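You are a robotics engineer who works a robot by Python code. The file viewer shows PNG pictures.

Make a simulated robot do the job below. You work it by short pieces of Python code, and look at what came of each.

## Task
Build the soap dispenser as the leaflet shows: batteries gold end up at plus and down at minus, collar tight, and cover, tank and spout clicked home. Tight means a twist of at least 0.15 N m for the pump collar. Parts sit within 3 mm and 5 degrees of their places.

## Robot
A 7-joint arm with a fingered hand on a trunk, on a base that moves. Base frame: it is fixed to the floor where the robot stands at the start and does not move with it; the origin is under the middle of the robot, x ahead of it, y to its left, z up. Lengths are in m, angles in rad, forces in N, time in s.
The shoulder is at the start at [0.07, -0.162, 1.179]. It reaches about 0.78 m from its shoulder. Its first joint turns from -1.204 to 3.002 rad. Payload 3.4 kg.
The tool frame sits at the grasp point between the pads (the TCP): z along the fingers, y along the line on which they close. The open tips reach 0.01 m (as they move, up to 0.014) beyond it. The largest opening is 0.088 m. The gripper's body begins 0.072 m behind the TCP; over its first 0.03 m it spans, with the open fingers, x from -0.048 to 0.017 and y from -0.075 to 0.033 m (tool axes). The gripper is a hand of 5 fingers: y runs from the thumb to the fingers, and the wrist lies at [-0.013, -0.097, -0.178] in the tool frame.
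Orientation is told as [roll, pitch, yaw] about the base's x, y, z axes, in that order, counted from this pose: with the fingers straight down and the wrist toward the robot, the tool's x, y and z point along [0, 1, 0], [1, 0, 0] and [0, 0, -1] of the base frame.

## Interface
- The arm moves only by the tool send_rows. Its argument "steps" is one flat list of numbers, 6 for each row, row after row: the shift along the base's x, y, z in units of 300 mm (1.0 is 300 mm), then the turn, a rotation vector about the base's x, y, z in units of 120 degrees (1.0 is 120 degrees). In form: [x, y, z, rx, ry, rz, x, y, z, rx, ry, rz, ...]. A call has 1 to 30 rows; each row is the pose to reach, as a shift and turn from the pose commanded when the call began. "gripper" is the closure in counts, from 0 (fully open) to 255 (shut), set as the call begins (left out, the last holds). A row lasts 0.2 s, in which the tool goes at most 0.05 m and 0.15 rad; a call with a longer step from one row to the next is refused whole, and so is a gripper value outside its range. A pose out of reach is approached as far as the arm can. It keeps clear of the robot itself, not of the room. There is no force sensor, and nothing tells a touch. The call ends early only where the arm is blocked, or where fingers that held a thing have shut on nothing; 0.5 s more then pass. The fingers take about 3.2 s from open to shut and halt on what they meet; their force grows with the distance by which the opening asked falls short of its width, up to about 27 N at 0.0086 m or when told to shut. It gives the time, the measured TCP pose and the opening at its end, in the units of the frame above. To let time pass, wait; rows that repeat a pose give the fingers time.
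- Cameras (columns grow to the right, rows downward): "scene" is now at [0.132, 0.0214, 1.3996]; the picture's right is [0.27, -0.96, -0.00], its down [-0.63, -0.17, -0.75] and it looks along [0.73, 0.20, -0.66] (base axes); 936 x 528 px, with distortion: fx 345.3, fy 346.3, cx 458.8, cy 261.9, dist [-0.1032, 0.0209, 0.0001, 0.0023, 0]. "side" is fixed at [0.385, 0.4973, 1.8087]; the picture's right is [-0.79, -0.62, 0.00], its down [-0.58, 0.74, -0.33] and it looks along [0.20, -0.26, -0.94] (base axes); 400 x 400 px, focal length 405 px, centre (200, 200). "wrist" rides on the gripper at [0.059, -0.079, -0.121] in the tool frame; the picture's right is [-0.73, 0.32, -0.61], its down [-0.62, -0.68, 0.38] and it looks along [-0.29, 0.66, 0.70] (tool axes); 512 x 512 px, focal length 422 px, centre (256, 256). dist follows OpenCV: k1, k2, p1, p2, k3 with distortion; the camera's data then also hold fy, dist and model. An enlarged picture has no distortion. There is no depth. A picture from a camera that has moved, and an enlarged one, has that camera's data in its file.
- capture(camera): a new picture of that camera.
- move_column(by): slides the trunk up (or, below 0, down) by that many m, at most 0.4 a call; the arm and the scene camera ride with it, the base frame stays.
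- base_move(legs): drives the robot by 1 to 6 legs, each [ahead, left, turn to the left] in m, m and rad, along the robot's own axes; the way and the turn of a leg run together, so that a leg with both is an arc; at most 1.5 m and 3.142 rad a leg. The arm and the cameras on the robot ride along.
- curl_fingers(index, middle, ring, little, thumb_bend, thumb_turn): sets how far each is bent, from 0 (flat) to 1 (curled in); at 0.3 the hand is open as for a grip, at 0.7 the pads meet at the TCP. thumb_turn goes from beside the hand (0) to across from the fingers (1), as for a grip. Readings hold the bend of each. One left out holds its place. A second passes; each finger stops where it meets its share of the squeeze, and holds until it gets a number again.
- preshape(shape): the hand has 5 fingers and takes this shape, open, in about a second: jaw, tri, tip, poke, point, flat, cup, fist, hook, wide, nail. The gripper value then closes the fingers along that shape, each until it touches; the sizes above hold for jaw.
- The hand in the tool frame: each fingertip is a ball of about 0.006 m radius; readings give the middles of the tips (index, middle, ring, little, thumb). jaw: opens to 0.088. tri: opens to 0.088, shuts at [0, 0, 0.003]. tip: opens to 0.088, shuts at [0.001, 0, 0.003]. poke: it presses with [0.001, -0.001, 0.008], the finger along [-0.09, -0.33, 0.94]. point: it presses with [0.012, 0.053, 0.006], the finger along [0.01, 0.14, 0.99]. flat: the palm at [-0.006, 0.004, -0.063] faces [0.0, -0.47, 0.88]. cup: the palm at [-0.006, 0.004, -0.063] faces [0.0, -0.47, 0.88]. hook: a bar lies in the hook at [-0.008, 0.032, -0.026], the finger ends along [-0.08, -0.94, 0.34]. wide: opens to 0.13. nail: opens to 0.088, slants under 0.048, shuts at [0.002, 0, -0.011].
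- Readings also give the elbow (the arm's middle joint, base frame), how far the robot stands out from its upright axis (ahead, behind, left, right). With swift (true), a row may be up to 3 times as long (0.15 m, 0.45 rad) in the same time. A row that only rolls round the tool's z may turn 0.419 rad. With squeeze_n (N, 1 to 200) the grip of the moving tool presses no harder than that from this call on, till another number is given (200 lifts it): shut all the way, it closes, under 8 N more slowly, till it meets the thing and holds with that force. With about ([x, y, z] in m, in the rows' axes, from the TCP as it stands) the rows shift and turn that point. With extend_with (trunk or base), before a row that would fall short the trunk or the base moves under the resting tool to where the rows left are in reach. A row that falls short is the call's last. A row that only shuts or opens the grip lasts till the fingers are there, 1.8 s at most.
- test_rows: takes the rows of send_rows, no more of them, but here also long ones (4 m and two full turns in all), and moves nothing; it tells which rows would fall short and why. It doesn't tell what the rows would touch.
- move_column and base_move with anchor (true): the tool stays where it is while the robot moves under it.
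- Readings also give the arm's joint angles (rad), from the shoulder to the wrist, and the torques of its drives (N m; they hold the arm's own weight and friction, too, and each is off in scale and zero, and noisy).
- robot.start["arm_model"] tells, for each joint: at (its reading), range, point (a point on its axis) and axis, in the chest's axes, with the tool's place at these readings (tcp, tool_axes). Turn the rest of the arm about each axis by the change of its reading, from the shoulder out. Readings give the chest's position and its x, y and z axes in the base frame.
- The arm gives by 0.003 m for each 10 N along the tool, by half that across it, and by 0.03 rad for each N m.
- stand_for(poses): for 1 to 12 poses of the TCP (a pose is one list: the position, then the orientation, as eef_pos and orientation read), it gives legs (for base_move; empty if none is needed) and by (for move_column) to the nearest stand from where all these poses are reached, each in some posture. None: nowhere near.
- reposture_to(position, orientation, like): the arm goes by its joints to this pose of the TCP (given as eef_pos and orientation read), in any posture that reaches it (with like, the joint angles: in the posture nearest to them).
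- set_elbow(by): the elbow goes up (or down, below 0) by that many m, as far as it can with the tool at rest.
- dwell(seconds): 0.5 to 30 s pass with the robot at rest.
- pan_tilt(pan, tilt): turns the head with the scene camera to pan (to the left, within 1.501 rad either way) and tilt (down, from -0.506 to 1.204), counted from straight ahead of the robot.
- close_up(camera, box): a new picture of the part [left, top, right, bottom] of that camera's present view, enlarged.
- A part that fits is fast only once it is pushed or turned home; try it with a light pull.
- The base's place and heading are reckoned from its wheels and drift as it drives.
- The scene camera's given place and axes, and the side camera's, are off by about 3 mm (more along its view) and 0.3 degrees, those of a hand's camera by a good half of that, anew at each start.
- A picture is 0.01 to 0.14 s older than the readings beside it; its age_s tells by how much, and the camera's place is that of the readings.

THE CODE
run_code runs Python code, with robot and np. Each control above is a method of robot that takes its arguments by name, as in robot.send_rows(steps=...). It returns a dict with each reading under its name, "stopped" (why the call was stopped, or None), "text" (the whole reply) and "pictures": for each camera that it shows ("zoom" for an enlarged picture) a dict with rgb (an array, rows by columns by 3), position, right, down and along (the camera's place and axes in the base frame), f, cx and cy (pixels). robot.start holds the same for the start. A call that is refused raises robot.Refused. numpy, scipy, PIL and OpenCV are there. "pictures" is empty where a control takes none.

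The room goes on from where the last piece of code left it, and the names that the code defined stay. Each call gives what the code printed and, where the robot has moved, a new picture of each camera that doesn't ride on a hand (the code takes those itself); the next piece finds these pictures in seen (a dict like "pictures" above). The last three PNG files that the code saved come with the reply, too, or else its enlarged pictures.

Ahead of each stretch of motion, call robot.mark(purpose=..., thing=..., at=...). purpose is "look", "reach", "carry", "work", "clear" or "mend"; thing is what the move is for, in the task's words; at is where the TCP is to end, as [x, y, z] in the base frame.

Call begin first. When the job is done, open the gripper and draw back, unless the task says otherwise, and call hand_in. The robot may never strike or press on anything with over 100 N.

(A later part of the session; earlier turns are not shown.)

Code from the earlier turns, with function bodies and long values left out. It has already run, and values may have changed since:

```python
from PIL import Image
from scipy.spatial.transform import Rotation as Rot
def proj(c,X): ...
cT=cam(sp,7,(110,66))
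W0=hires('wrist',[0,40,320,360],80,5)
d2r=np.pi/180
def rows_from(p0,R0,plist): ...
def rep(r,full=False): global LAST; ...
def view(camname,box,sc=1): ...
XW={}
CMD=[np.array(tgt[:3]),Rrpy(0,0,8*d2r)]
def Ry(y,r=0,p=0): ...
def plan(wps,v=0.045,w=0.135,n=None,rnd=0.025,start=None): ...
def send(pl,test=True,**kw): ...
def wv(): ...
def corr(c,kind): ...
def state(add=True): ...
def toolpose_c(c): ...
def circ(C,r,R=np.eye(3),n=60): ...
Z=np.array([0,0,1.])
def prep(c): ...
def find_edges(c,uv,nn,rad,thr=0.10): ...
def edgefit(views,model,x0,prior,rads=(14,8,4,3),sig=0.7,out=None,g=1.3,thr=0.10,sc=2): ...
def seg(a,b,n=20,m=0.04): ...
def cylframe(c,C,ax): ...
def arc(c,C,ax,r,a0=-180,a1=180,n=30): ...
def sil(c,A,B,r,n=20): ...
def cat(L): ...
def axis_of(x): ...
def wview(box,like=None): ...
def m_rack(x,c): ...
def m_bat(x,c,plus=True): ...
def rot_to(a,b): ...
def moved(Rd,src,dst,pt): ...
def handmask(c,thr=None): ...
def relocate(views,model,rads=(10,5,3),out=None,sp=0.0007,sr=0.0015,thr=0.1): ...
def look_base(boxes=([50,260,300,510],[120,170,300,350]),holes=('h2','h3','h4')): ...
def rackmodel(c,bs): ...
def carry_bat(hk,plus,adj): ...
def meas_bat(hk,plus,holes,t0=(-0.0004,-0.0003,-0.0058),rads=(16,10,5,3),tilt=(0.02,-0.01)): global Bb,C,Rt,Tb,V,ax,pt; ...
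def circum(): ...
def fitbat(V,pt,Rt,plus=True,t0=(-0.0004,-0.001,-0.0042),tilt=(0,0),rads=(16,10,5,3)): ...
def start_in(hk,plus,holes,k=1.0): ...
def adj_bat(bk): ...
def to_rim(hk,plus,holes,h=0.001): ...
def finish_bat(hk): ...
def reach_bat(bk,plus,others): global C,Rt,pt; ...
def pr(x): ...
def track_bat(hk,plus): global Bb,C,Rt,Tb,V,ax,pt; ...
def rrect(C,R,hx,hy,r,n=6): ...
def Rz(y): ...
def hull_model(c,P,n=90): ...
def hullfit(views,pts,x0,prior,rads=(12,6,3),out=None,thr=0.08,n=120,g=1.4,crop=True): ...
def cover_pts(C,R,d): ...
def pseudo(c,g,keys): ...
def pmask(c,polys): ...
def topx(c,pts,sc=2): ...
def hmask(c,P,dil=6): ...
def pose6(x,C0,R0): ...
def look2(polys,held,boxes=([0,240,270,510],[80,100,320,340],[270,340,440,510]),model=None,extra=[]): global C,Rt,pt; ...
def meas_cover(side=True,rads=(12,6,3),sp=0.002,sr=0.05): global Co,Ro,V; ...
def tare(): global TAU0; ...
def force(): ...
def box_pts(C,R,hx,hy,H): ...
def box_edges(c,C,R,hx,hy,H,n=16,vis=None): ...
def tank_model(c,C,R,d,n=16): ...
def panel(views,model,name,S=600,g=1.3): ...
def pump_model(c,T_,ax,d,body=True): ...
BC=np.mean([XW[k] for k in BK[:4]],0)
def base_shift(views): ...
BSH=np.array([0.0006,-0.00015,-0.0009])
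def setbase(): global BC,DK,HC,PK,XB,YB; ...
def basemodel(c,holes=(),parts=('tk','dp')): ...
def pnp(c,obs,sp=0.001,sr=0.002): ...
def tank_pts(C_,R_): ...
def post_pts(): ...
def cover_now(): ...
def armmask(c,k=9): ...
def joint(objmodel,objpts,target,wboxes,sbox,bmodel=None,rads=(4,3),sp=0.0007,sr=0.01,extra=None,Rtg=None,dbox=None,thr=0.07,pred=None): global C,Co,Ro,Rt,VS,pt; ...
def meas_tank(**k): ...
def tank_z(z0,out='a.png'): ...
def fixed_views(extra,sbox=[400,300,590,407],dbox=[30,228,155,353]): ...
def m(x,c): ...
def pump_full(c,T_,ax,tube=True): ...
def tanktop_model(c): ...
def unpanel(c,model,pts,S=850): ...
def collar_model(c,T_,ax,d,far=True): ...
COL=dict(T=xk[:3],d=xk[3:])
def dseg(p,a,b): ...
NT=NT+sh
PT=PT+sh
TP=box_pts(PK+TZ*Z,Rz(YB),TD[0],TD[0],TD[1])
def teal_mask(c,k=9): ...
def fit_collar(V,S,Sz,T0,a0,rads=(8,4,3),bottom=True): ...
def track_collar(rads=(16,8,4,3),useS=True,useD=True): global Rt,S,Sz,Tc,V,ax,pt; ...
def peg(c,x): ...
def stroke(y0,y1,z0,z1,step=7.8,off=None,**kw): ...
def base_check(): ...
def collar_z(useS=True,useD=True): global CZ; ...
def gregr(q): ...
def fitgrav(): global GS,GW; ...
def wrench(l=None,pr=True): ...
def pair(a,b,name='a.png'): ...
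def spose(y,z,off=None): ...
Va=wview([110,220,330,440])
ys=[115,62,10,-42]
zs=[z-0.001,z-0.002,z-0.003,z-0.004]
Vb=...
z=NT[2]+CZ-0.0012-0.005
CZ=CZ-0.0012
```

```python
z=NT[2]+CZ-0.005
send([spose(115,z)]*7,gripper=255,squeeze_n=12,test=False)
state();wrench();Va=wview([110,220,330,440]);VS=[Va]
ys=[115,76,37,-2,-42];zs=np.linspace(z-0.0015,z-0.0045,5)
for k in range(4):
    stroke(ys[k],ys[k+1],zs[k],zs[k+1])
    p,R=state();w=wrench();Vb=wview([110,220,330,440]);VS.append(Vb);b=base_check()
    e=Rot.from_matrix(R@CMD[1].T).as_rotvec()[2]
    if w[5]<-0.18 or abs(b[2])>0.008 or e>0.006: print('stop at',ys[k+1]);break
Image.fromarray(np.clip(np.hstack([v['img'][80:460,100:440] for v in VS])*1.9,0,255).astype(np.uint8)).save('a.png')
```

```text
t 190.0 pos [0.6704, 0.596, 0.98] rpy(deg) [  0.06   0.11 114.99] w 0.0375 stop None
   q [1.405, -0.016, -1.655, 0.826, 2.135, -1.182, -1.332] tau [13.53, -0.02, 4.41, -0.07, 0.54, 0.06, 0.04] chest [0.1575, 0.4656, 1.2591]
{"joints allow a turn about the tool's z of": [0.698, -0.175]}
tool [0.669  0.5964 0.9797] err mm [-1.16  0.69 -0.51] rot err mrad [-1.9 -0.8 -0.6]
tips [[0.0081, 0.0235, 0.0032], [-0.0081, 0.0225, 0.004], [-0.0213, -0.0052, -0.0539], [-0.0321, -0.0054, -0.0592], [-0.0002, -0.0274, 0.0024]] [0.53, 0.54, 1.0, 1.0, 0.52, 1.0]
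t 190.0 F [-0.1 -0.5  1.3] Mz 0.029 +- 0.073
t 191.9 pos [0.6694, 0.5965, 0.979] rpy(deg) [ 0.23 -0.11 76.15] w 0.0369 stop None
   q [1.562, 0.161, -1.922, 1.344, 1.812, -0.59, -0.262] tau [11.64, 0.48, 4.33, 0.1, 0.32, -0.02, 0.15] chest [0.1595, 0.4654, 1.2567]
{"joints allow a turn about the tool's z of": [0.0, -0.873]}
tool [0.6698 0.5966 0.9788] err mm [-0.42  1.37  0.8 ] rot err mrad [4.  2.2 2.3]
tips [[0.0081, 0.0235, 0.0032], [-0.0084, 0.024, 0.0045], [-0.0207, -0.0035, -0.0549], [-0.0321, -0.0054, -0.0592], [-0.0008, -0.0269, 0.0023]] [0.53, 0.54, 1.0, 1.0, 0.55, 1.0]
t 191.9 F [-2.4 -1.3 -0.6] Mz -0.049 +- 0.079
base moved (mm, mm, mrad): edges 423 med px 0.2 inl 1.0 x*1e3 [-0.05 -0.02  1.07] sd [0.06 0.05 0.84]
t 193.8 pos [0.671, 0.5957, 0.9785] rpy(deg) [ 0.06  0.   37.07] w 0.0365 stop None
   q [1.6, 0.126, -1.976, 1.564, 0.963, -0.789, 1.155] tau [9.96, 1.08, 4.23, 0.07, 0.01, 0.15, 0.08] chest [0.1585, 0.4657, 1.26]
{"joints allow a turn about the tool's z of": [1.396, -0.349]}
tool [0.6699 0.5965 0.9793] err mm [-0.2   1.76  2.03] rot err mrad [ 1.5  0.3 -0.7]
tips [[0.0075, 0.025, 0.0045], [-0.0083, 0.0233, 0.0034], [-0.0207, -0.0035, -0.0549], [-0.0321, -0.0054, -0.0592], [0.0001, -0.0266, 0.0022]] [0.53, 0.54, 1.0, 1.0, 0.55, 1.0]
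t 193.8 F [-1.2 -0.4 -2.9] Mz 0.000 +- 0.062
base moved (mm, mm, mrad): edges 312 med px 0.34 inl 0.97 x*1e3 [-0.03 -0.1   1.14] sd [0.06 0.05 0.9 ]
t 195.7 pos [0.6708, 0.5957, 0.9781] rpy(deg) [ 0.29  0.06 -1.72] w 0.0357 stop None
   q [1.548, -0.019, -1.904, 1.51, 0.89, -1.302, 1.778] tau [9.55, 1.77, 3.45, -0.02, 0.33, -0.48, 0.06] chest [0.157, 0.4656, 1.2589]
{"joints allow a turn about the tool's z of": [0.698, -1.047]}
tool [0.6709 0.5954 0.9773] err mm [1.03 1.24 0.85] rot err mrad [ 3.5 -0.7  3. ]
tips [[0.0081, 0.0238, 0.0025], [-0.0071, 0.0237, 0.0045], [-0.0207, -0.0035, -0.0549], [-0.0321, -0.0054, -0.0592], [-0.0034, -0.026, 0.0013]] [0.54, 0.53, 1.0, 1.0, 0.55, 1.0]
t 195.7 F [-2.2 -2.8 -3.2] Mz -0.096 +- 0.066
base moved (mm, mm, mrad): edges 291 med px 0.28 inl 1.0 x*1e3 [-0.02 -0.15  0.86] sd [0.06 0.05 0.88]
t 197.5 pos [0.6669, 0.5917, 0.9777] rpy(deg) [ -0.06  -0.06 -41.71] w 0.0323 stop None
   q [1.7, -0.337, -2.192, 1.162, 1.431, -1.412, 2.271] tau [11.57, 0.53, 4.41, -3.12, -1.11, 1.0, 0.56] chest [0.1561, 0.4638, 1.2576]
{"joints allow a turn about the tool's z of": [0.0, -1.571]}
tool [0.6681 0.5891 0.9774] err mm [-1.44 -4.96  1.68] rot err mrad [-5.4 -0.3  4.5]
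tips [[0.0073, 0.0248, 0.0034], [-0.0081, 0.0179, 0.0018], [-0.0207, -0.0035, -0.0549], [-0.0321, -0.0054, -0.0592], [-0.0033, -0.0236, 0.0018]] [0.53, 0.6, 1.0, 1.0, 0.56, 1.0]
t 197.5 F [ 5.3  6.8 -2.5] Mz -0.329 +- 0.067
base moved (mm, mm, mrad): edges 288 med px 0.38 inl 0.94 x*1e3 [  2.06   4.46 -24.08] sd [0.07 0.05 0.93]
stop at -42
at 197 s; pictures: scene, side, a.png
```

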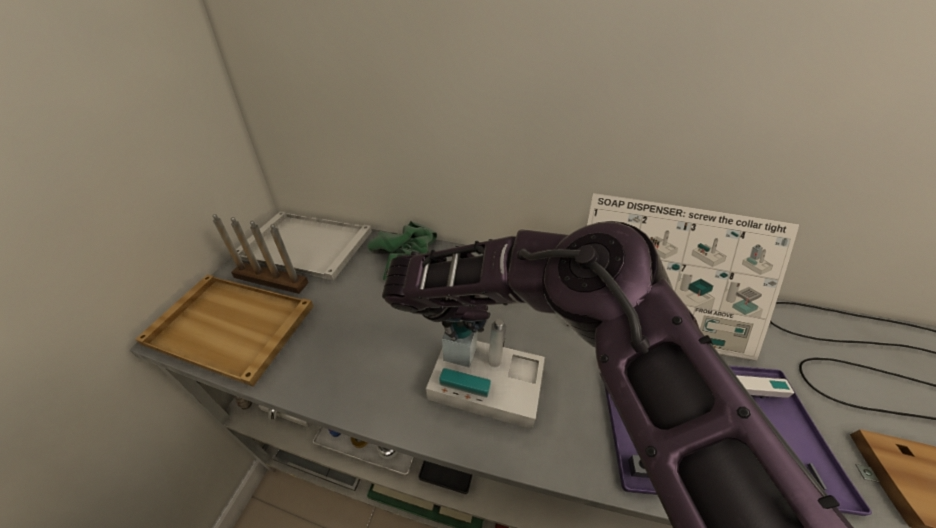

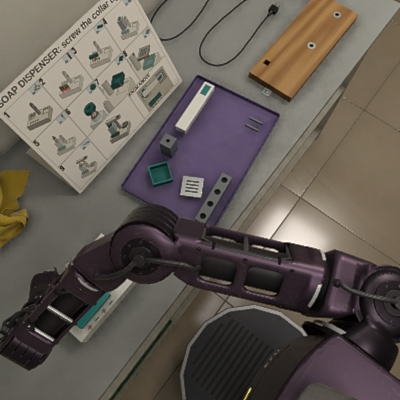

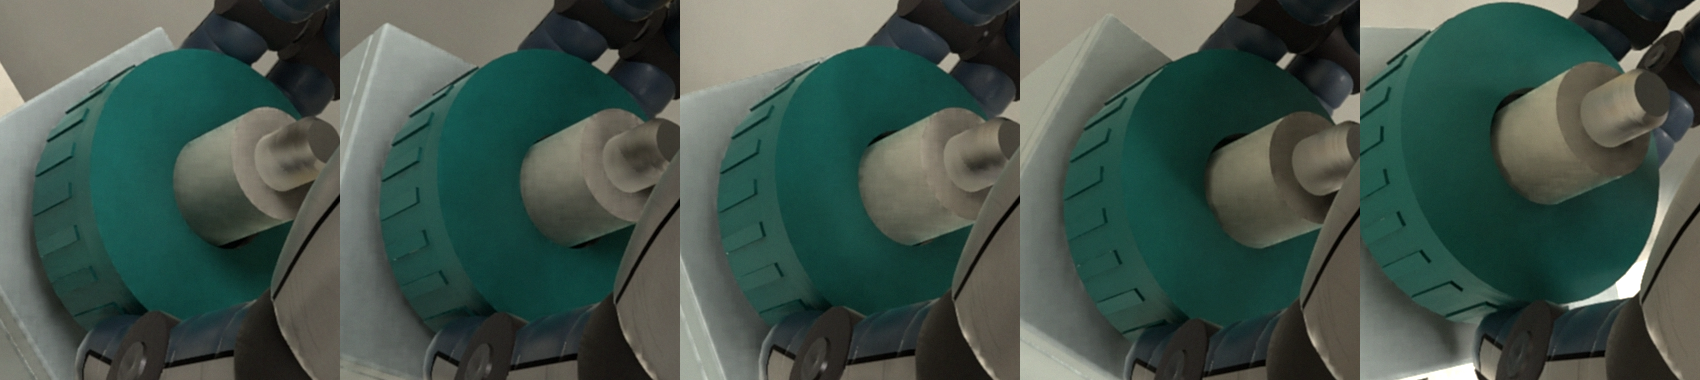

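```python
def upd(b):
    global NT,PT,TP,BSH
    f=lambda P:(P-BC)@Rz(b[2]).T+BC+[b[0],b[1],0]
    NT=f(NT);PT=f(PT);TP=f(TP)
    t=Rz(b[2])@np.r_[BSH[:2],0]
    BSH=np.array([t[0]+b[0],t[1]+b[1],BSH[2]+b[2]]);setbase();print('NT',NT)
LTIGHT1=dict(LAST);VT1=Vb;VS5=VS
b0=np.array([0,-0.0001,0.001])
upd(b-b0)
z=NT[2]+0.007-0.005
p0=CMD[0].copy();p1,R1=spose(-42,z,np.zeros(3))
send([(p0+(p1-p0)*a,R1) for a in(0.1,0.35,0.65,0.9,1)],gripper=80,test=False)
stroke(-42,20,z,z,step=8.4,off=np.zeros(3))
state();wrench();b=base_check();CZ=0.007;V=collar_z(True,False)
```

```text
PK [0.6731 0.5984 0.8914] DK [0.6708 0.4705 0.8914] post [0.6722 0.5286 1.011 ] yaw -1.0821631594802206
NT [0.6732 0.5985 0.9773]
t 199.5 pos [0.6734, 0.5986, 0.9786] rpy(deg) [ -0.17   0.06 -41.94] w 0.0613 stop None
   q [1.691, -0.354, -2.183, 1.112, 1.438, -1.419, 2.243] tau [10.74, 1.12, 3.25, -2.13, -0.32, -0.27, 0.01] chest [0.1581, 0.4673, 1.2576]
{"joints allow a turn about the tool's z of": [0.0, -1.571]}
t 201.8 pos [0.6739, 0.5986, 0.9784] rpy(deg) [-0.11 -0.06 20.11] w 0.0613 stop None
   q [1.618, 0.045, -1.993, 1.552, 0.913, -0.984, 1.494] tau [11.96, 1.46, 4.87, -0.62, -0.43, 0.1, 0.04] chest [0.1583, 0.4668, 1.2581]
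{"joints allow a turn about the tool's z of": [1.047, -0.698]}
tool [0.6741 0.5997 0.979 ] err mm [ 0.93  1.19 -0.26] rot err mrad [-2.2 -0.9  2.6]
tips [[0.0071, 0.0367, 0.004], [-0.0073, 0.0355, 0.0034], [-0.0209, -0.0064, -0.0464], [-0.0302, -0.0073, -0.0512], [0.0004, -0.0372, 0.0032]] [0.42, 0.43, 0.95, 0.97, 0.43, 0.99]
t 201.8 F [ 0.1 -0.7  0. ] Mz 0.096 +- 0.062
base moved (mm, mm, mrad): edges 311 med px 0.28 inl 1.0 x*1e3 [0.52 0.31 1.71] sd [0.06 0.05 0.89]
edges 49 med px 0.39 inl 0.9 x*1e3 [0.03 0.03 8.28] sd [0.29 0.12 0.43]
collar top above neck mm 8.28
at 202 s; pictures: scene, side, a.png
```

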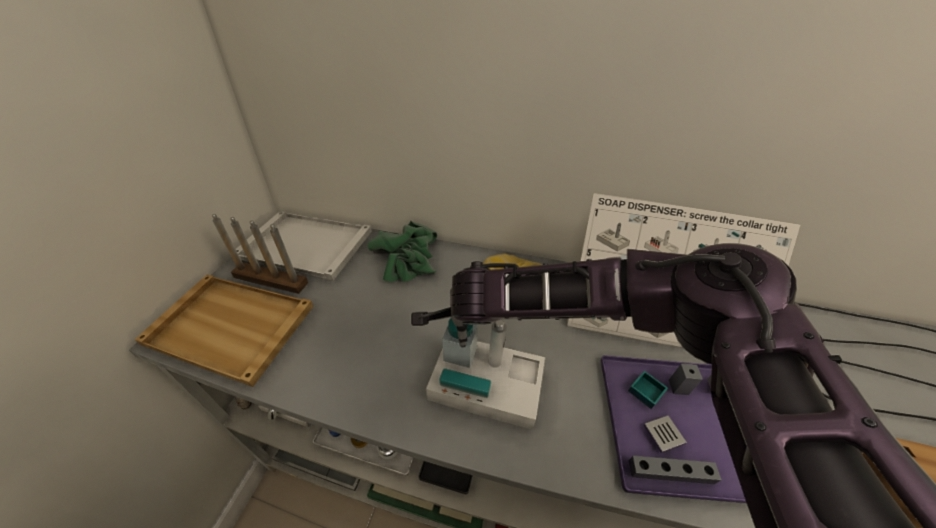

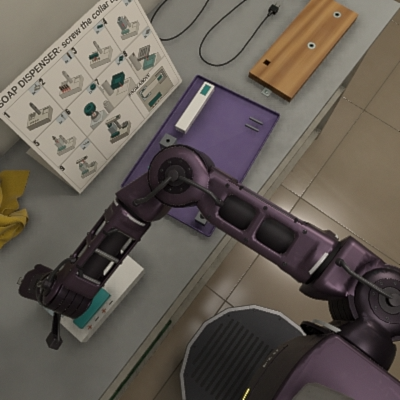

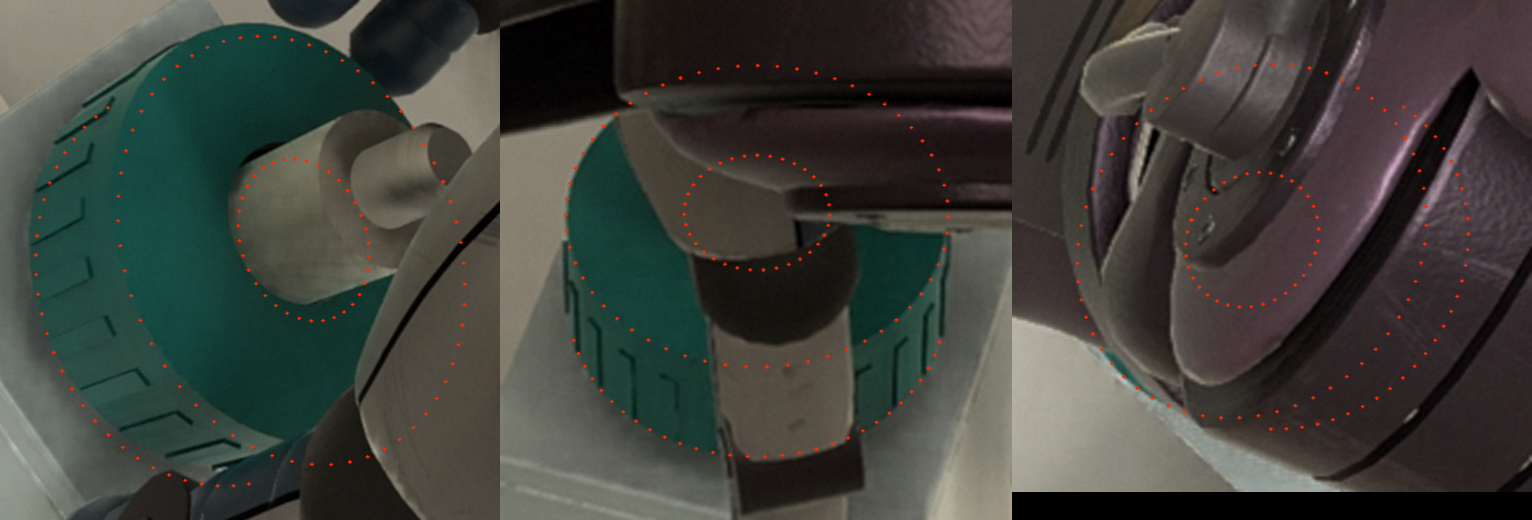

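```python
upd(b-b0)
def collar_tool(V=None,x0=None):
    V=V or wview([110,220,330,440]);V['mask']=teal_mask(V,6)
    pt,Rt=toolpose_c(V)
    x0=np.array([0.0005,0,-0.0053]) if x0 is None else x0
    x=edgefit([V],lambda x,c:collar_model(c,pt+Rt@x[:3],Z,COL['d']),x0,lambda x:(x-x0)/0.01,rads=(20,10,5,3),thr=0.06)
    return x,V,pt,Rt
x,V,pt,Rt=collar_tool()
for v in VS5[:4]: collar_tool(v)
collar_tool(VS5[4],np.array([0.009,0,-0.005]))
panel([V],lambda c:collar_model(c,pt+Rt@x[:3],Z,COL['d']),'a.png',S=700,g=1.6)
```

```text
PK [0.6736 0.5988 0.8914] DK [0.6714 0.4709 0.8914] post [0.6728 0.529  1.011 ] yaw -1.041239202332739
NT [0.6736 0.599  0.9773]
edges 79 med px 0.5 inl 0.9 x*1e3 [ 0.31  0.71 -5.  ] sd [0.09 0.16 0.27]
edges 64 med px 0.49 inl 0.92 x*1e3 [ 0.47 -1.01 -5.26] sd [0.11 0.22 0.35]
edges 69 med px 0.4 inl 0.91 x*1e3 [-0.36 -0.55 -5.69] sd [0.1  0.2  0.31]
edges 70 med px 0.5 inl 0.91 x*1e3 [ 0.17 -0.38 -5.75] sd [0.1  0.18 0.29]
edges 63 med px 0.36 inl 0.9 x*1e3 [-0.82 -0.27 -5.97] sd [0.13 0.23 0.39]
edges 92 med px 0.44 inl 0.88 x*1e3 [10.48 -0.5  -7.24] sd [0.06 0.1  0.17]
at 202 s; pictures: a.png
```

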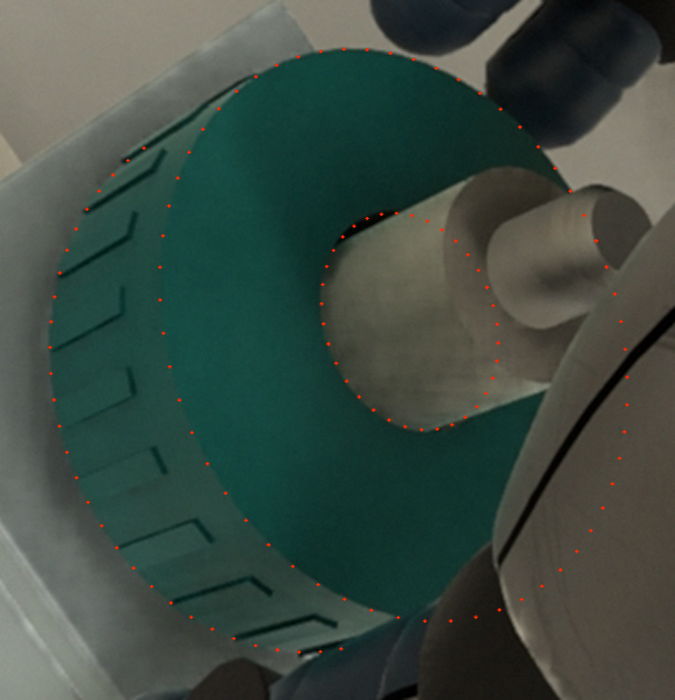

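```python
robot.mark(purpose='work',thing='tighten the collar',at=[float(NT[0]),float(NT[1]),0.977])
pc=CMD[0]+CMD[1]@np.array([0.0008,0.0009,0]);Rc=CMD[1].copy()
send([(pc,Rc)]*7,gripper=255,squeeze_n=22,test=False)
state();w0=wrench();x,V,pt,Rt=collar_tool();VS=[V];WS=[w0];LS=[dict(LAST)];XS=[x]
ang=0
for k in range(3):
    send([(pc-0.003*Z*min(1,(ang+d)/4),Ry(20-ang-d)) for d in(1.5,3,4)],test=False);ang+=4
    state();w=wrench();x,V,pt,Rt=collar_tool(None,x);VS.append(V);WS.append(w);LS.append(dict(LAST));XS.append(x);b=base_check()
    if w[5]<-0.26 or abs(b[2])>0.008 or abs(x[0])>0.003: break
Image.fromarray(np.clip(np.hstack([v['img'][60:460,60:440] for v in VS])*1.9,0,255).astype(np.uint8)).save('a.png')
```

```text
t 203.7 pos [0.6751, 0.598, 0.9801] rpy(deg) [-0.11  0.   20.11] w 0.0334 stop None
   q [1.618, 0.044, -1.991, 1.546, 0.916, -0.983, 1.491] tau [12.18, 0.44, 4.96, -0.81, -0.2, 0.1, 0.02] chest [0.1579, 0.4659, 1.258]
{"joints allow a turn about the tool's z of": [1.047, -0.698]}
tool [0.6746 0.5989 0.9789] err mm [ 0.9  -0.66 -0.42] rot err mrad [-1.3 -0.5 -1.6]
tips [[0.0072, 0.0238, 0.0028], [-0.0075, 0.0227, 0.0034], [-0.0203, -0.006, -0.0503], [-0.0298, -0.0057, -0.0569], [-0.0006, -0.0264, 0.0015]] [0.54, 0.55, 0.98, 1.0, 0.55, 1.0]
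t 203.7 F [-0.  -0.2  0.4] Mz 0.058 +- 0.062
edges 68 med px 0.47 inl 0.96 x*1e3 [ 0.09 -0.23 -4.92] sd [0.11 0.2  0.33]
t 204.8 pos [0.6739, 0.6002, 0.9793] rpy(deg) [ 0.17 -0.11 16.33] w 0.0328 stop None
   q [1.574, 0.037, -1.946, 1.531, 0.885, -1.056, 1.524] tau [9.85, 1.1, 4.15, -0.76, -0.22, -0.13, 0.12] chest [0.1578, 0.4641, 1.2615]
{"joints allow a turn about the tool's z of": [1.047, -0.698]}
tool [0.6752 0.6002 0.9787] err mm [1.46 0.64 2.39] rot err mrad [ 3.7 -0.3  3.7]
tips [[0.0067, 0.0235, 0.0023], [-0.0075, 0.0227, 0.0034], [-0.0211, -0.0048, -0.0539], [-0.0304, -0.0044, -0.0593], [-0.0022, -0.0261, 0.0022]] [0.54, 0.54, 1.0, 1.0, 0.6, 1.0]
t 204.8 F [ 0.9  0.3 -3.9] Mz -0.136 +- 0.063
edges 68 med px 0.41 inl 0.87 x*1e3 [-1.09 -0.39 -5.53] sd [0.11 0.2  0.32]
base moved (mm, mm, mrad): edges 307 med px 0.54 inl 0.64 x*1e3 [ 0.85 -0.45  0.96] sd [0.07 0.06 0.99]
t 205.7 pos [0.6736, 0.6004, 0.9794] rpy(deg) [ 0.23 -0.29 12.55] w 0.0323 stop None
   q [1.567, 0.024, -1.937, 1.529, 0.876, -1.108, 1.583] tau [9.7, 0.14, 4.07, -0.52, 0.12, -0.08, 0.23] chest [0.1581, 0.4644, 1.2613]
{"joints allow a turn about the tool's z of": [0.873, -0.698]}
tool [0.6743 0.5994 0.9785] err mm [ 0.51 -0.1   2.16] rot err mrad [ 4.9 -5.2  7.9]
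tips [[0.007, 0.0233, 0.0035], [-0.0085, 0.0239, 0.0028], [-0.0213, -0.004, -0.0549], [-0.0308, -0.0041, -0.0595], [-0.0034, -0.0262, 0.0025]] [0.54, 0.54, 1.0, 1.0, 0.6, 1.0]
t 205.7 F [-0.2  0.9 -4.1] Mz -0.291 +- 0.064
edges 64 med px 0.35 inl 0.94 x*1e3 [-1.4  -0.29 -5.59] sd [0.11 0.2  0.33]
base moved (mm, mm, mrad): edges 299 med px 0.32 inl 1.0 x*1e3 [ 0.01 -0.27  0.71] sd [0.06 0.05 0.9 ]
at 206 s; pictures: scene, side, a.png
```

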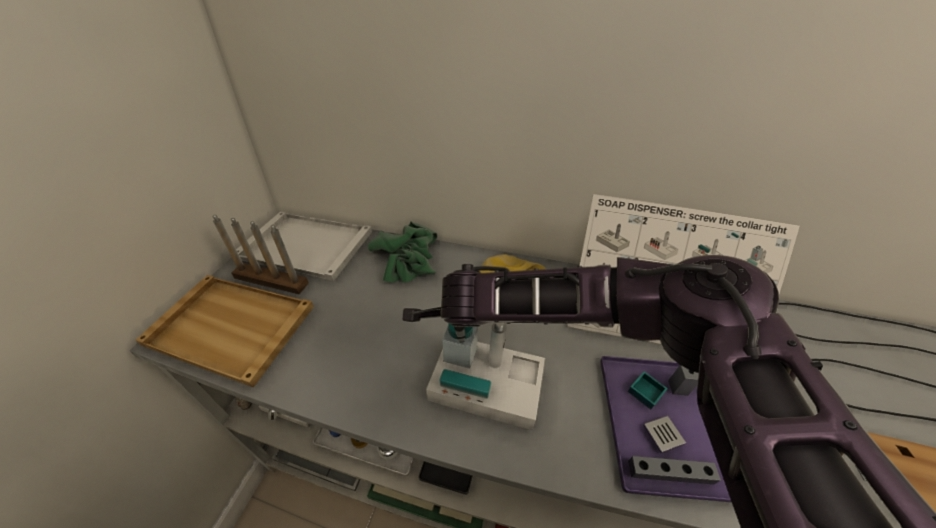

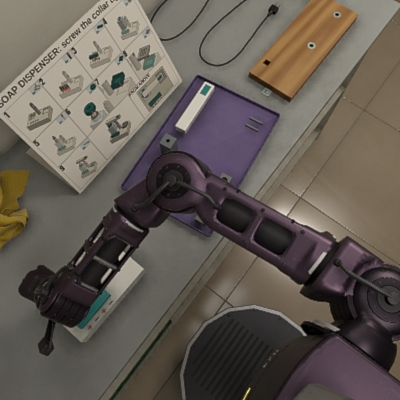

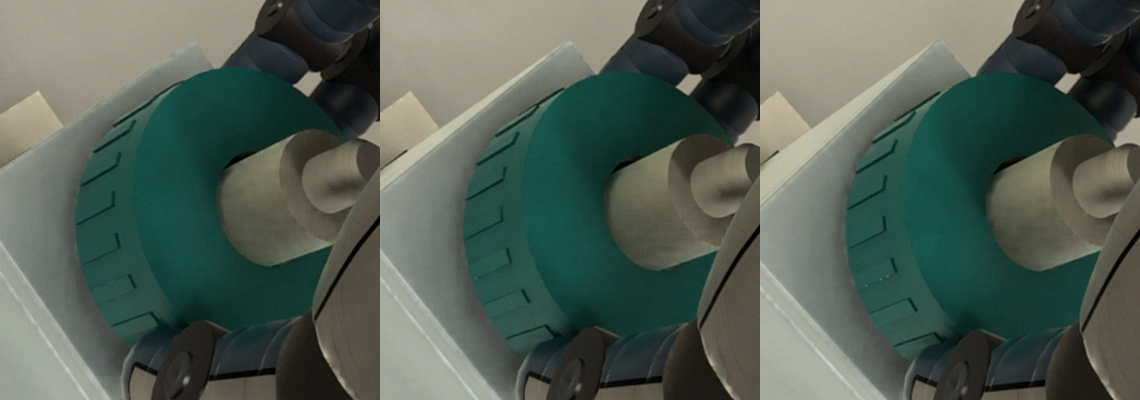

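```python
from scipy.ndimage import map_coordinates
def unwrap(V,x,yawdeg):
    pt,Rt=toolpose_c(V);C=pt+Rt@x[:3]
    a0=np.arctan2(-0.079,0.059)
    th=a0+np.linspace(-55,55,881)*d2r-(20-yawdeg)*d2r   # tool angle for fixed world angle
    hh=np.linspace(0,0.017,120)
    P=C[None,None]+0.023*(np.cos(th)[None,:,None]*Rt[:,0]+np.sin(th)[None,:,None]*Rt[:,1])+hh[:,None,None]*Rt[:,2]
    uv=proj(V,P.reshape(-1,3));g=V['img'].astype(float).mean(2)
    return map_coordinates(g,[uv[:,1],uv[:,0]],order=1).reshape(120,881)
U=[unwrap(v,x,y) for v,x,y in zip(VS,XS,[20.0,16.27,12.5])]
Image.fromarray(np.clip(np.vstack(U)*3.5,0,255).astype(np.uint8)).resize((1321,540)).save('a.png')
from scipy.ndimage import gaussian_filter1d as g1
pr=[(lambda s:s-g1(s,25))(u[45:95].mean(0)) for u in U]
for p in pr[1:]:
    cc_=[np.dot(pr[0][80:-80],np.roll(p,-k)[80:-80]) for k in range(-60,61)];print((np.argmax(cc_)-60)/8,'deg')
for l in LS: print(l['joint torques'])
```

```text
0.0 deg
0.375 deg
[12.18, 0.44, 4.96, -0.81, -0.2, 0.1, 0.02]
[9.85, 1.1, 4.15, -0.76, -0.22, -0.13, 0.12]
[9.7, 0.14, 4.07, -0.52, 0.12, -0.08, 0.23]
at 206 s; pictures: a.png
```

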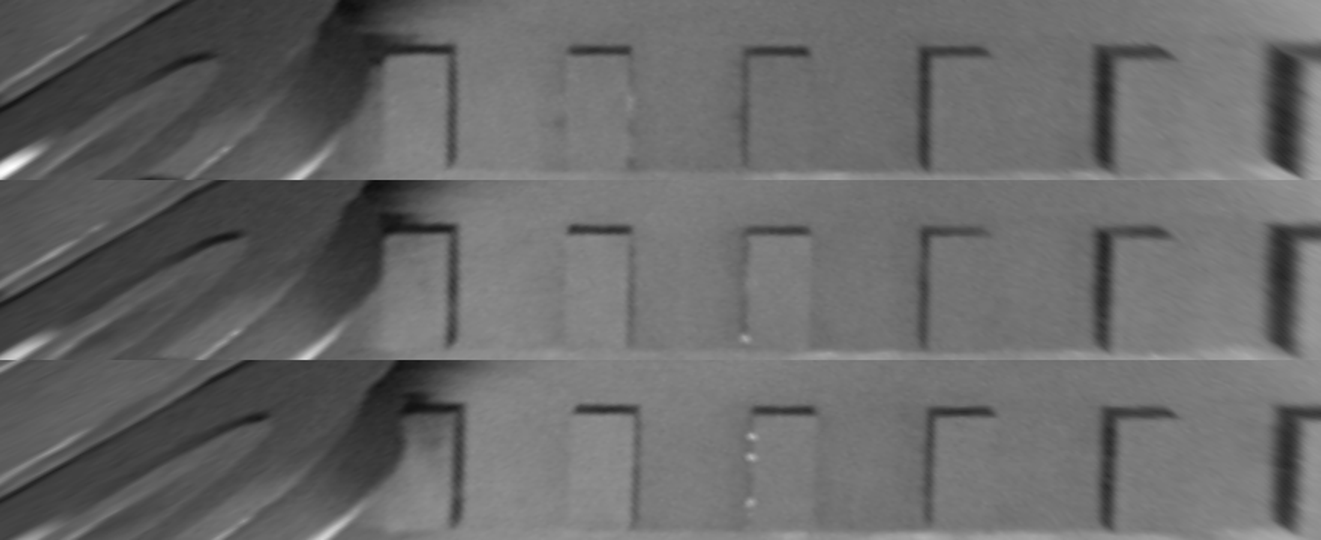

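```python
send([(pc-0.0035*Z,Ry(20-ang-d)) for d in(1.5,3)],test=False);ang+=3
p,R=state();w=wrench();x,V,pt,Rt=collar_tool(None,x);VS.append(V);WS.append(w);LS.append(dict(LAST));XS.append(x);b=base_check()
yw=np.degrees(LAST['orientation'][2]) if 'orientation' in LAST else 9.6
u=unwrap(V,x,yw);p=(lambda s:s-g1(s,25))(u[45:95].mean(0))
cc_=[np.dot(pr[0][80:-80],np.roll(p,-k)[80:-80]) for k in range(-60,61)];print(yw,(np.argmax(cc_)-60)/8,'deg')
```

```text
t 206.5 pos [0.6736, 0.6002, 0.9792] rpy(deg) [-0.17 -0.29  9.51] w 0.0322 stop None
   q [1.564, 0.007, -1.932, 1.515, 0.881, -1.15, 1.618] tau [9.73, 0.47, 3.52, -0.28, 0.4, -0.09, 0.3] chest [0.1578, 0.4644, 1.2614]
{"joints allow a turn about the tool's z of": [0.873, -0.873]}
tool [0.6741 0.6    0.9789] err mm [0.39 0.44 3.04] rot err mrad [-1.1 -3.5 10.3]
tips [[0.007, 0.0233, 0.0035], [-0.0064, 0.0236, 0.0027], [-0.0213, -0.004, -0.0549], [-0.0308, -0.0041, -0.0595], [-0.0034, -0.0262, 0.0025]] [0.54, 0.54, 1.0, 1.0, 0.6, 1.0]
t 206.5 F [-1.1 -0.  -4.6] Mz -0.314 +- 0.065
edges 63 med px 0.35 inl 0.94 x*1e3 [-1.15 -0.18 -5.78] sd [0.12 0.21 0.36]
base moved (mm, mm, mrad): edges 296 med px 0.3 inl 1.0 x*1e3 [ 0.01 -0.14  1.04] sd [0.06 0.05 0.9 ]
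9.511099399171666 1.125 deg
at 207 s; pictures: scene, side, 679_zoom.png, 680_zoom.png, 681_zoom.png
```

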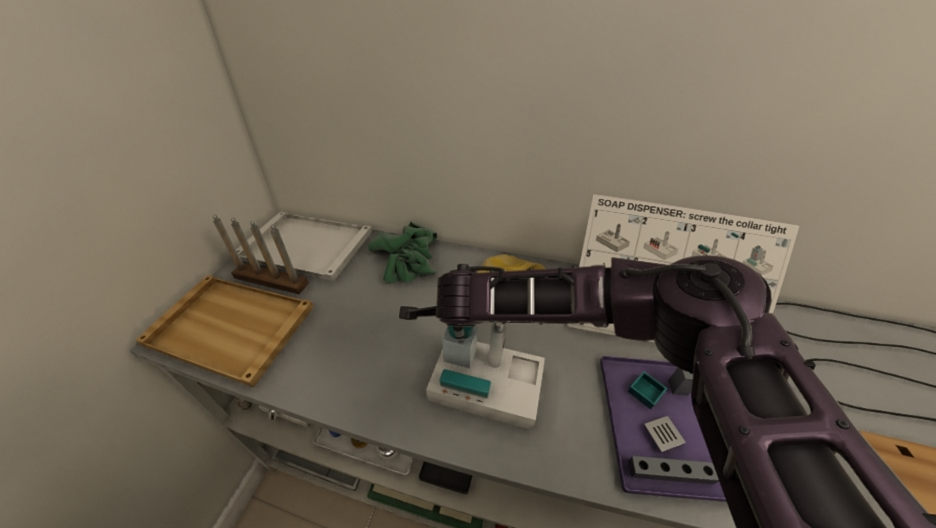

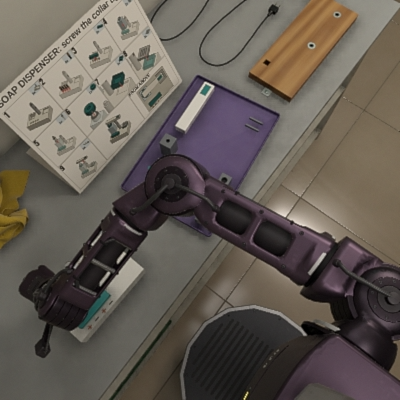

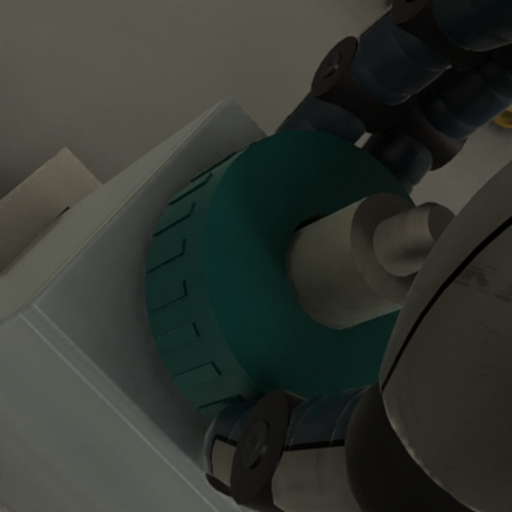

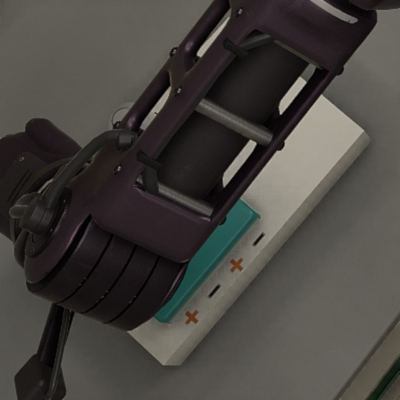

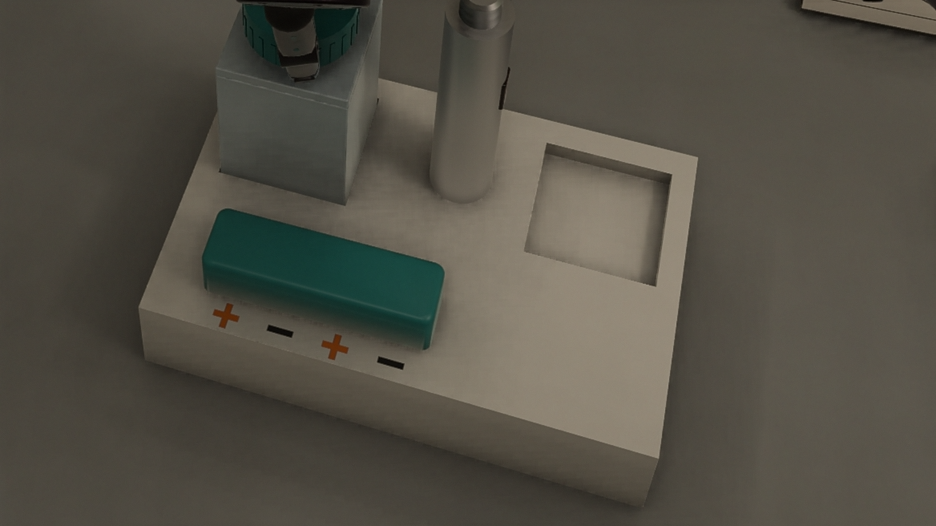

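```python
for k in ['dt1','dt2','dt3','dt4','gr1','gr2','gr3','gr4']: print(k,XW[k])
S=corr(view('scene',[590,362,754,455]),'scene');Sd=corr(view('side',[135,145,215,225]),'side')
def sq(P,n=20): return cat([seg(P[i],P[(i+1)%4],n) for i in range(4)])
DT=np.array([XW['dt%d'%i] for i in(1,2,3,4)]);GR=np.array([XW['gr%d'%i] for i in(1,2,3,4)])
panel([S,cT,W0],lambda c:sq(DT),'a.png',S=520,g=1.8)
panel([S,cT,W0],lambda c:sq(GR),'b.png',S=520,g=1.5)
```

```text
dt1 [0.7411 0.2327 0.873 ]
dt2 [0.7116 0.1907 0.8728]
dt3 [0.6695 0.22   0.8726]
dt4 [0.6988 0.2622 0.8727]
gr1 [0.6306 0.2395 0.8659]
gr2 [0.6567 0.1949 0.8659]
gr3 [0.6119 0.169  0.8659]
gr4 [0.5859 0.2136 0.866 ]
at 207 s; pictures: a.png, b.png
```

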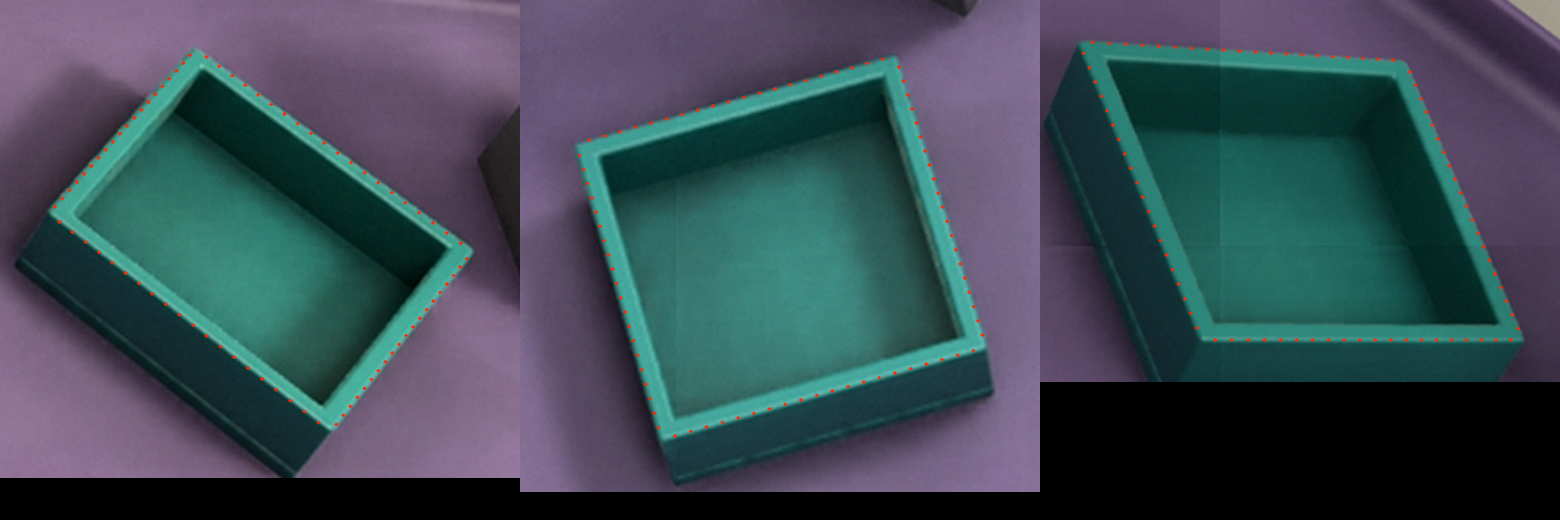

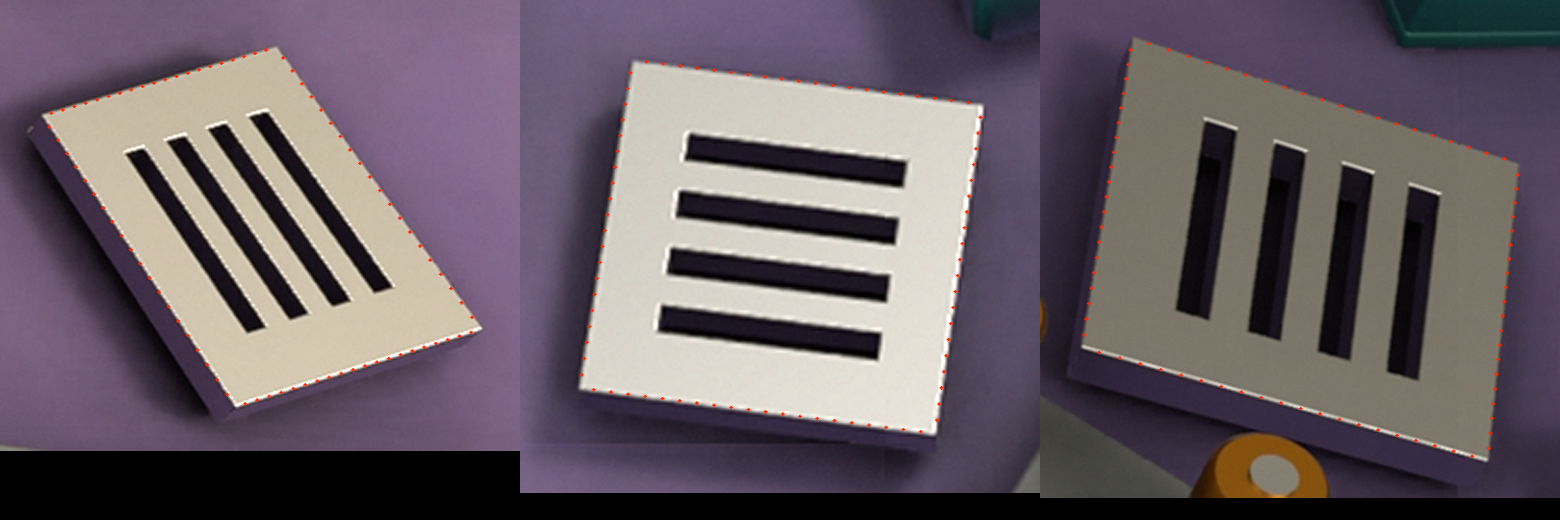

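```python
DTC=DT.mean(0);d=(DT[0]-DT[1])+(DT[3]-DT[2]);e=(DT[1]-DT[2])+(DT[0]-DT[3])
YD=(np.degrees(np.arctan2(d[1],d[0]))+np.degrees(np.arctan2(e[1],e[0]))+90)/2;print(DTC,YD)
pr_=np.r_[NT[:2],0.980];Rr=Ry(11)
ph=DTC+0.022*Z
path=plan([(np.r_[NT[:2],1.065],Ry(12)),(np.array([0.685,0.44,1.06]),Ry(28)),(DTC+0.085*Z,Ry(YD)),(ph,Ry(YD))],rnd=0.025,start=(pr_,Rr))
print(len(path));print(np.array([p for p,_ in path]))
print(robot.test_rows(steps=rows_from(CMD[0],CMD[1],path))['text'])
```

```text
[0.7052 0.2264 0.8728] 55.09726562721969
14
[[0.6736 0.599  0.9943]
 [0.6736 0.599  1.0265]
 [0.675  0.5801 1.0615]
 [0.6782 0.5356 1.063 ]
 [0.6814 0.491  1.0616]
 [0.6846 0.4466 1.0586]
 [0.6883 0.4048 1.0431]
 [0.6921 0.3646 1.0239]
 [0.696  0.3244 1.0047]
 [0.6998 0.2841 0.9854]
 [0.7035 0.2449 0.9644]
 [0.7052 0.2264 0.9306]
 [0.7052 0.2264 0.9052]
 [0.7052 0.2264 0.8948]]
every row is in reach
fingertips at the last pose, as now bent (base frame): [[0.712, 0.25, 0.892], [0.724, 0.243, 0.892], [0.72, 0.211, 0.95], [0.728, 0.206, 0.955], [0.694, 0.203, 0.893]]
at 207 s; pictures: scene, side
```

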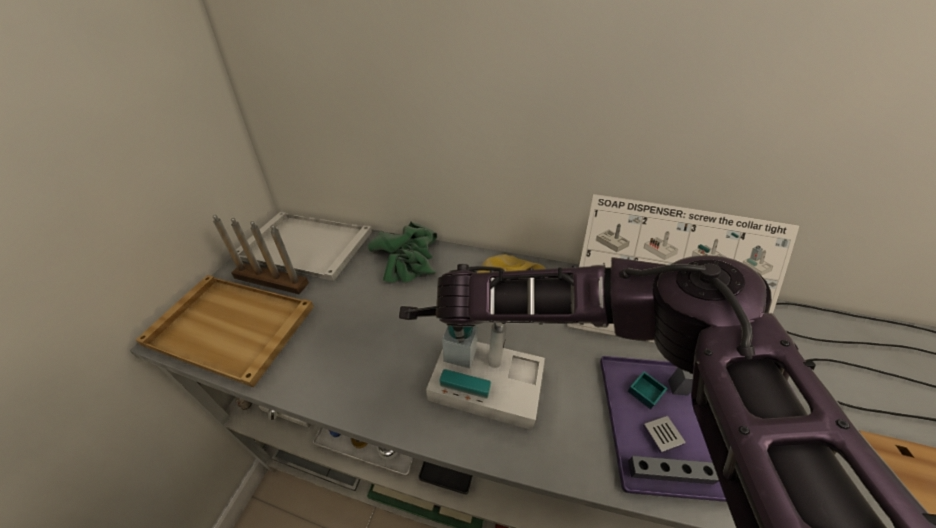

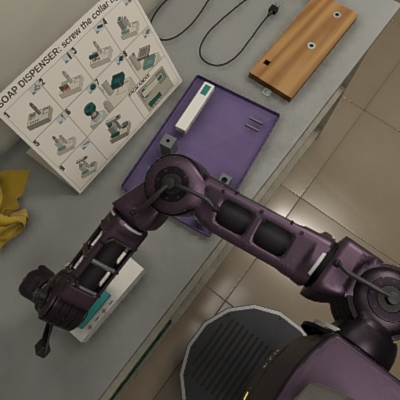

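```python
robot.mark(purpose='clear',thing='collar',at=[float(NT[0]),float(NT[1]),1.06])
send([(pc-0.001*Z,Ry(10.5)),(pr_,Rr)]+[(pr_,Rr)]*3,gripper=48,test=False)
robot.mark(purpose='reach',thing='drip tray',at=[float(v) for v in DTC])
send(path)
p,R=state();wrench()
DH=0.0257
def dt_model(c,C,R):
    o=box_pts(C-0.0195*R[:,2],R,DH,DH,0.0195);i=box_pts(C-0.0195*R[:,2],R,DH-0.003,DH-0.003,0.0195)
    return cat([box_edges(c,C-0.0195*R[:,2],R,DH,DH,0.0195,n=20),sq(i[4:],16)])
def dt_pts(C,R): return box_pts(C-0.0195*R[:,2],R,DH,DH,0.0195)
V=wview([40,150,360,470]);S=corr(view('scene',[590,350,754,443]),'scene')
RD=Rz(YD*d2r)
panel([V,S],lambda c:dt_model(c,DTC,RD),'a.png',S=700,g=1.8)
```

```text
t 208.0 pos [0.6723, 0.599, 0.9799] rpy(deg) [-0.11  0.   11.12] w 0.0687 stop None
   q [1.569, 0.019, -1.93, 1.529, 0.887, -1.138, 1.597] tau [11.81, 0.32, 5.11, -0.47, -0.38, 0.02, 0.05] chest [0.1571, 0.4658, 1.2605]
{"joints allow a turn about the tool's z of": [0.873, -0.873]}
t 211.9 pos [0.7041, 0.2262, 0.8949] rpy(deg) [ 0.06 -0.06 55.  ] w 0.0684 stop None
   q [1.265, 0.895, -1.752, 1.241, 2.105, -0.637, -0.974] tau [10.82, 2.47, 4.61, 0.02, 0.2, 0.29, 0.08] chest [0.1573, 0.4644, 1.259]
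{"joints allow a turn about the tool's z of": [0.175, -0.698]}
tool [0.7039 0.2262 0.894 ] err mm [-1.37 -0.16 -0.79] rot err mrad [-0.5 -0.1 -0.9]
tips [[0.0064, 0.0409, 0.0032], [-0.0071, 0.042, 0.0031], [-0.0209, -0.006, -0.0469], [-0.0307, -0.0075, -0.0518], [0.0005, -0.0431, 0.0019]] [0.38, 0.37, 0.95, 0.96, 0.39, 0.98]
t 211.9 F [ 0.3  0.6 -0.2] Mz -0.026 +- 0.074
at 212 s; pictures: scene, side, a.png
```

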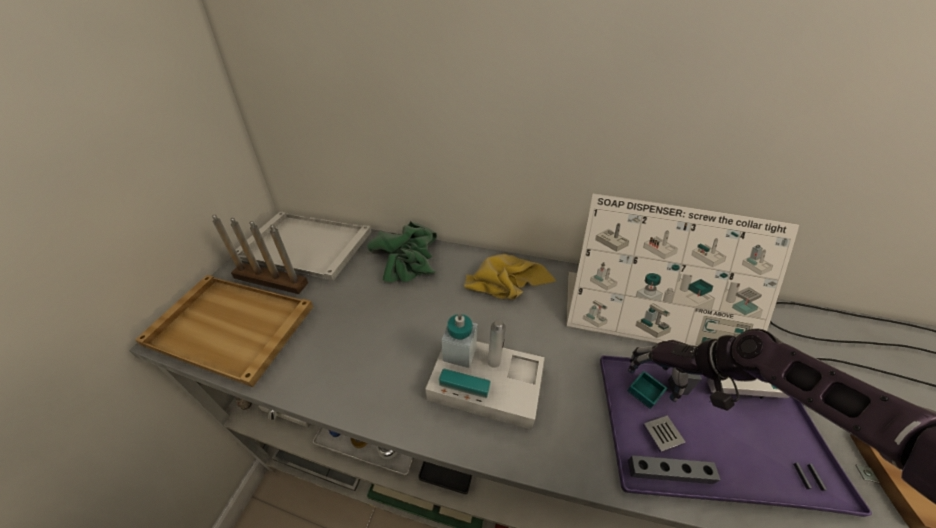

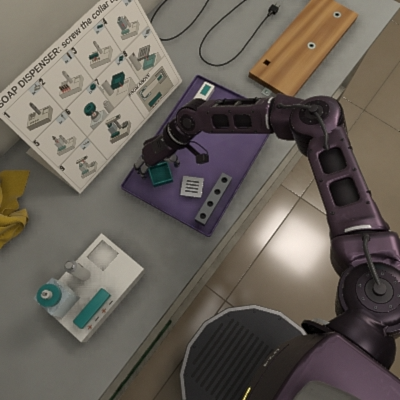

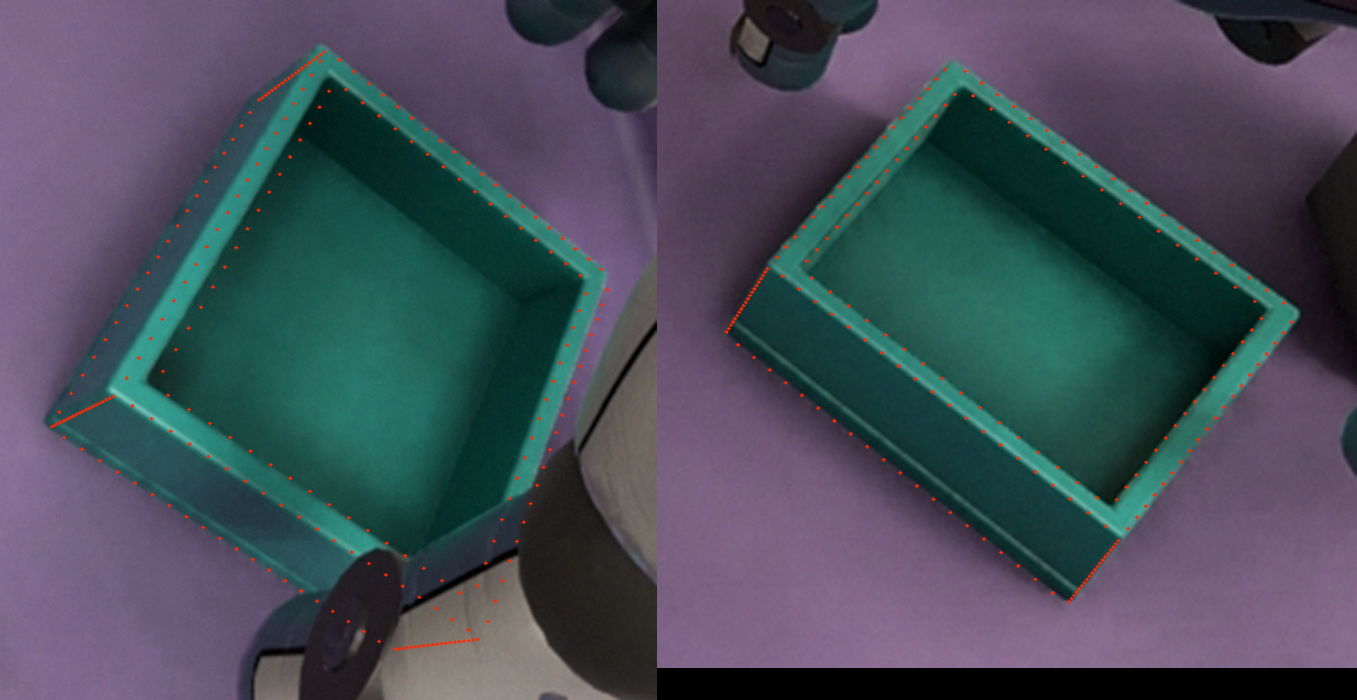

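```python
b=base_check();
CZ=0.007
S7=corr(view('scene',[390,295,546,383]),'scene');D7=corr(view('side',[25,250,100,325]),'side')
for v in (S7,D7): v['mask']=teal_mask(v,6)
x=edgefit([S7,D7],lambda x,c:collar_model(c,NT+x[:3],Z,COL['d']),[0,0,CZ],lambda x:np.r_[x[:2]/0.001],rads=(6,4,3),thr=0.06);CZ=x[2]
panel([S7,D7],lambda c:cat([collar_model(c,NT+x[:3],Z,COL['d']),arc(c,PT,Z,0.003),arc(c,XB['post'],Z,0.0062),sq(TP[4:])]),'b.png',S=700,g=1.6)
V['mask']=teal_mask(V,6);S['mask']=teal_mask(S,6);cT['mask']=teal_mask(cT,6)
def dtm(c,C,R,d):
    return cat([box_edges(c,C-d[2]*R[:,2],R,d[0],d[0],d[2],n=20),sq(box_pts(C,R,d[1],d[1],0)[4:],16)])
d0=np.array([0.0259,0.0227,0.019])
xx=edgefit([V,S,cT],lambda x,c:dtm(c,DTC+x[:3]*(c is V)+x[6:9],Rz(YD*d2r+x[9]),d0+x[3:6]),np.zeros(10),lambda x:np.r_[x[:3]/0.002,x[3:6]/0.001,x[6:9]/0.0005,x[9]/0.01],rads=(8,5,3),thr=0.06)
DD=d0+xx[3:6];print(DD)
panel([V,S,cT],lambda c:dtm(c,DTC+xx[:3]*(c is V)+xx[6:9],Rz(YD*d2r+xx[9]),DD),'a.png',S=520,g=1.8)
L=view('scene',[676,268,776,324]);Image.fromarray(np.clip(L['img']*1.5,0,255).astype(np.uint8)).save('c.png')
```

```text
base moved (mm, mm, mrad): edges 442 med px 0.2 inl 1.0 x*1e3 [ 0.04 -0.15  0.86] sd [0.06 0.05 0.82]
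edges 219 med px 0.44 inl 0.89 x*1e3 [-0.15 -0.3   7.65] sd [0.16 0.07 0.26]
edges 590 med px 0.11 inl 0.98 x*1e3 [-0.55  0.36 -0.72  0.    0.2  -0.04 -0.3   0.29  0.63 -2.37] sd [0.17 0.11 0.3  0.03 0.04 0.16 0.11 0.08 0.22 1.27]
[0.0259 0.0229 0.019 ]
at 212 s; pictures: b.png, a.png, c.png
```

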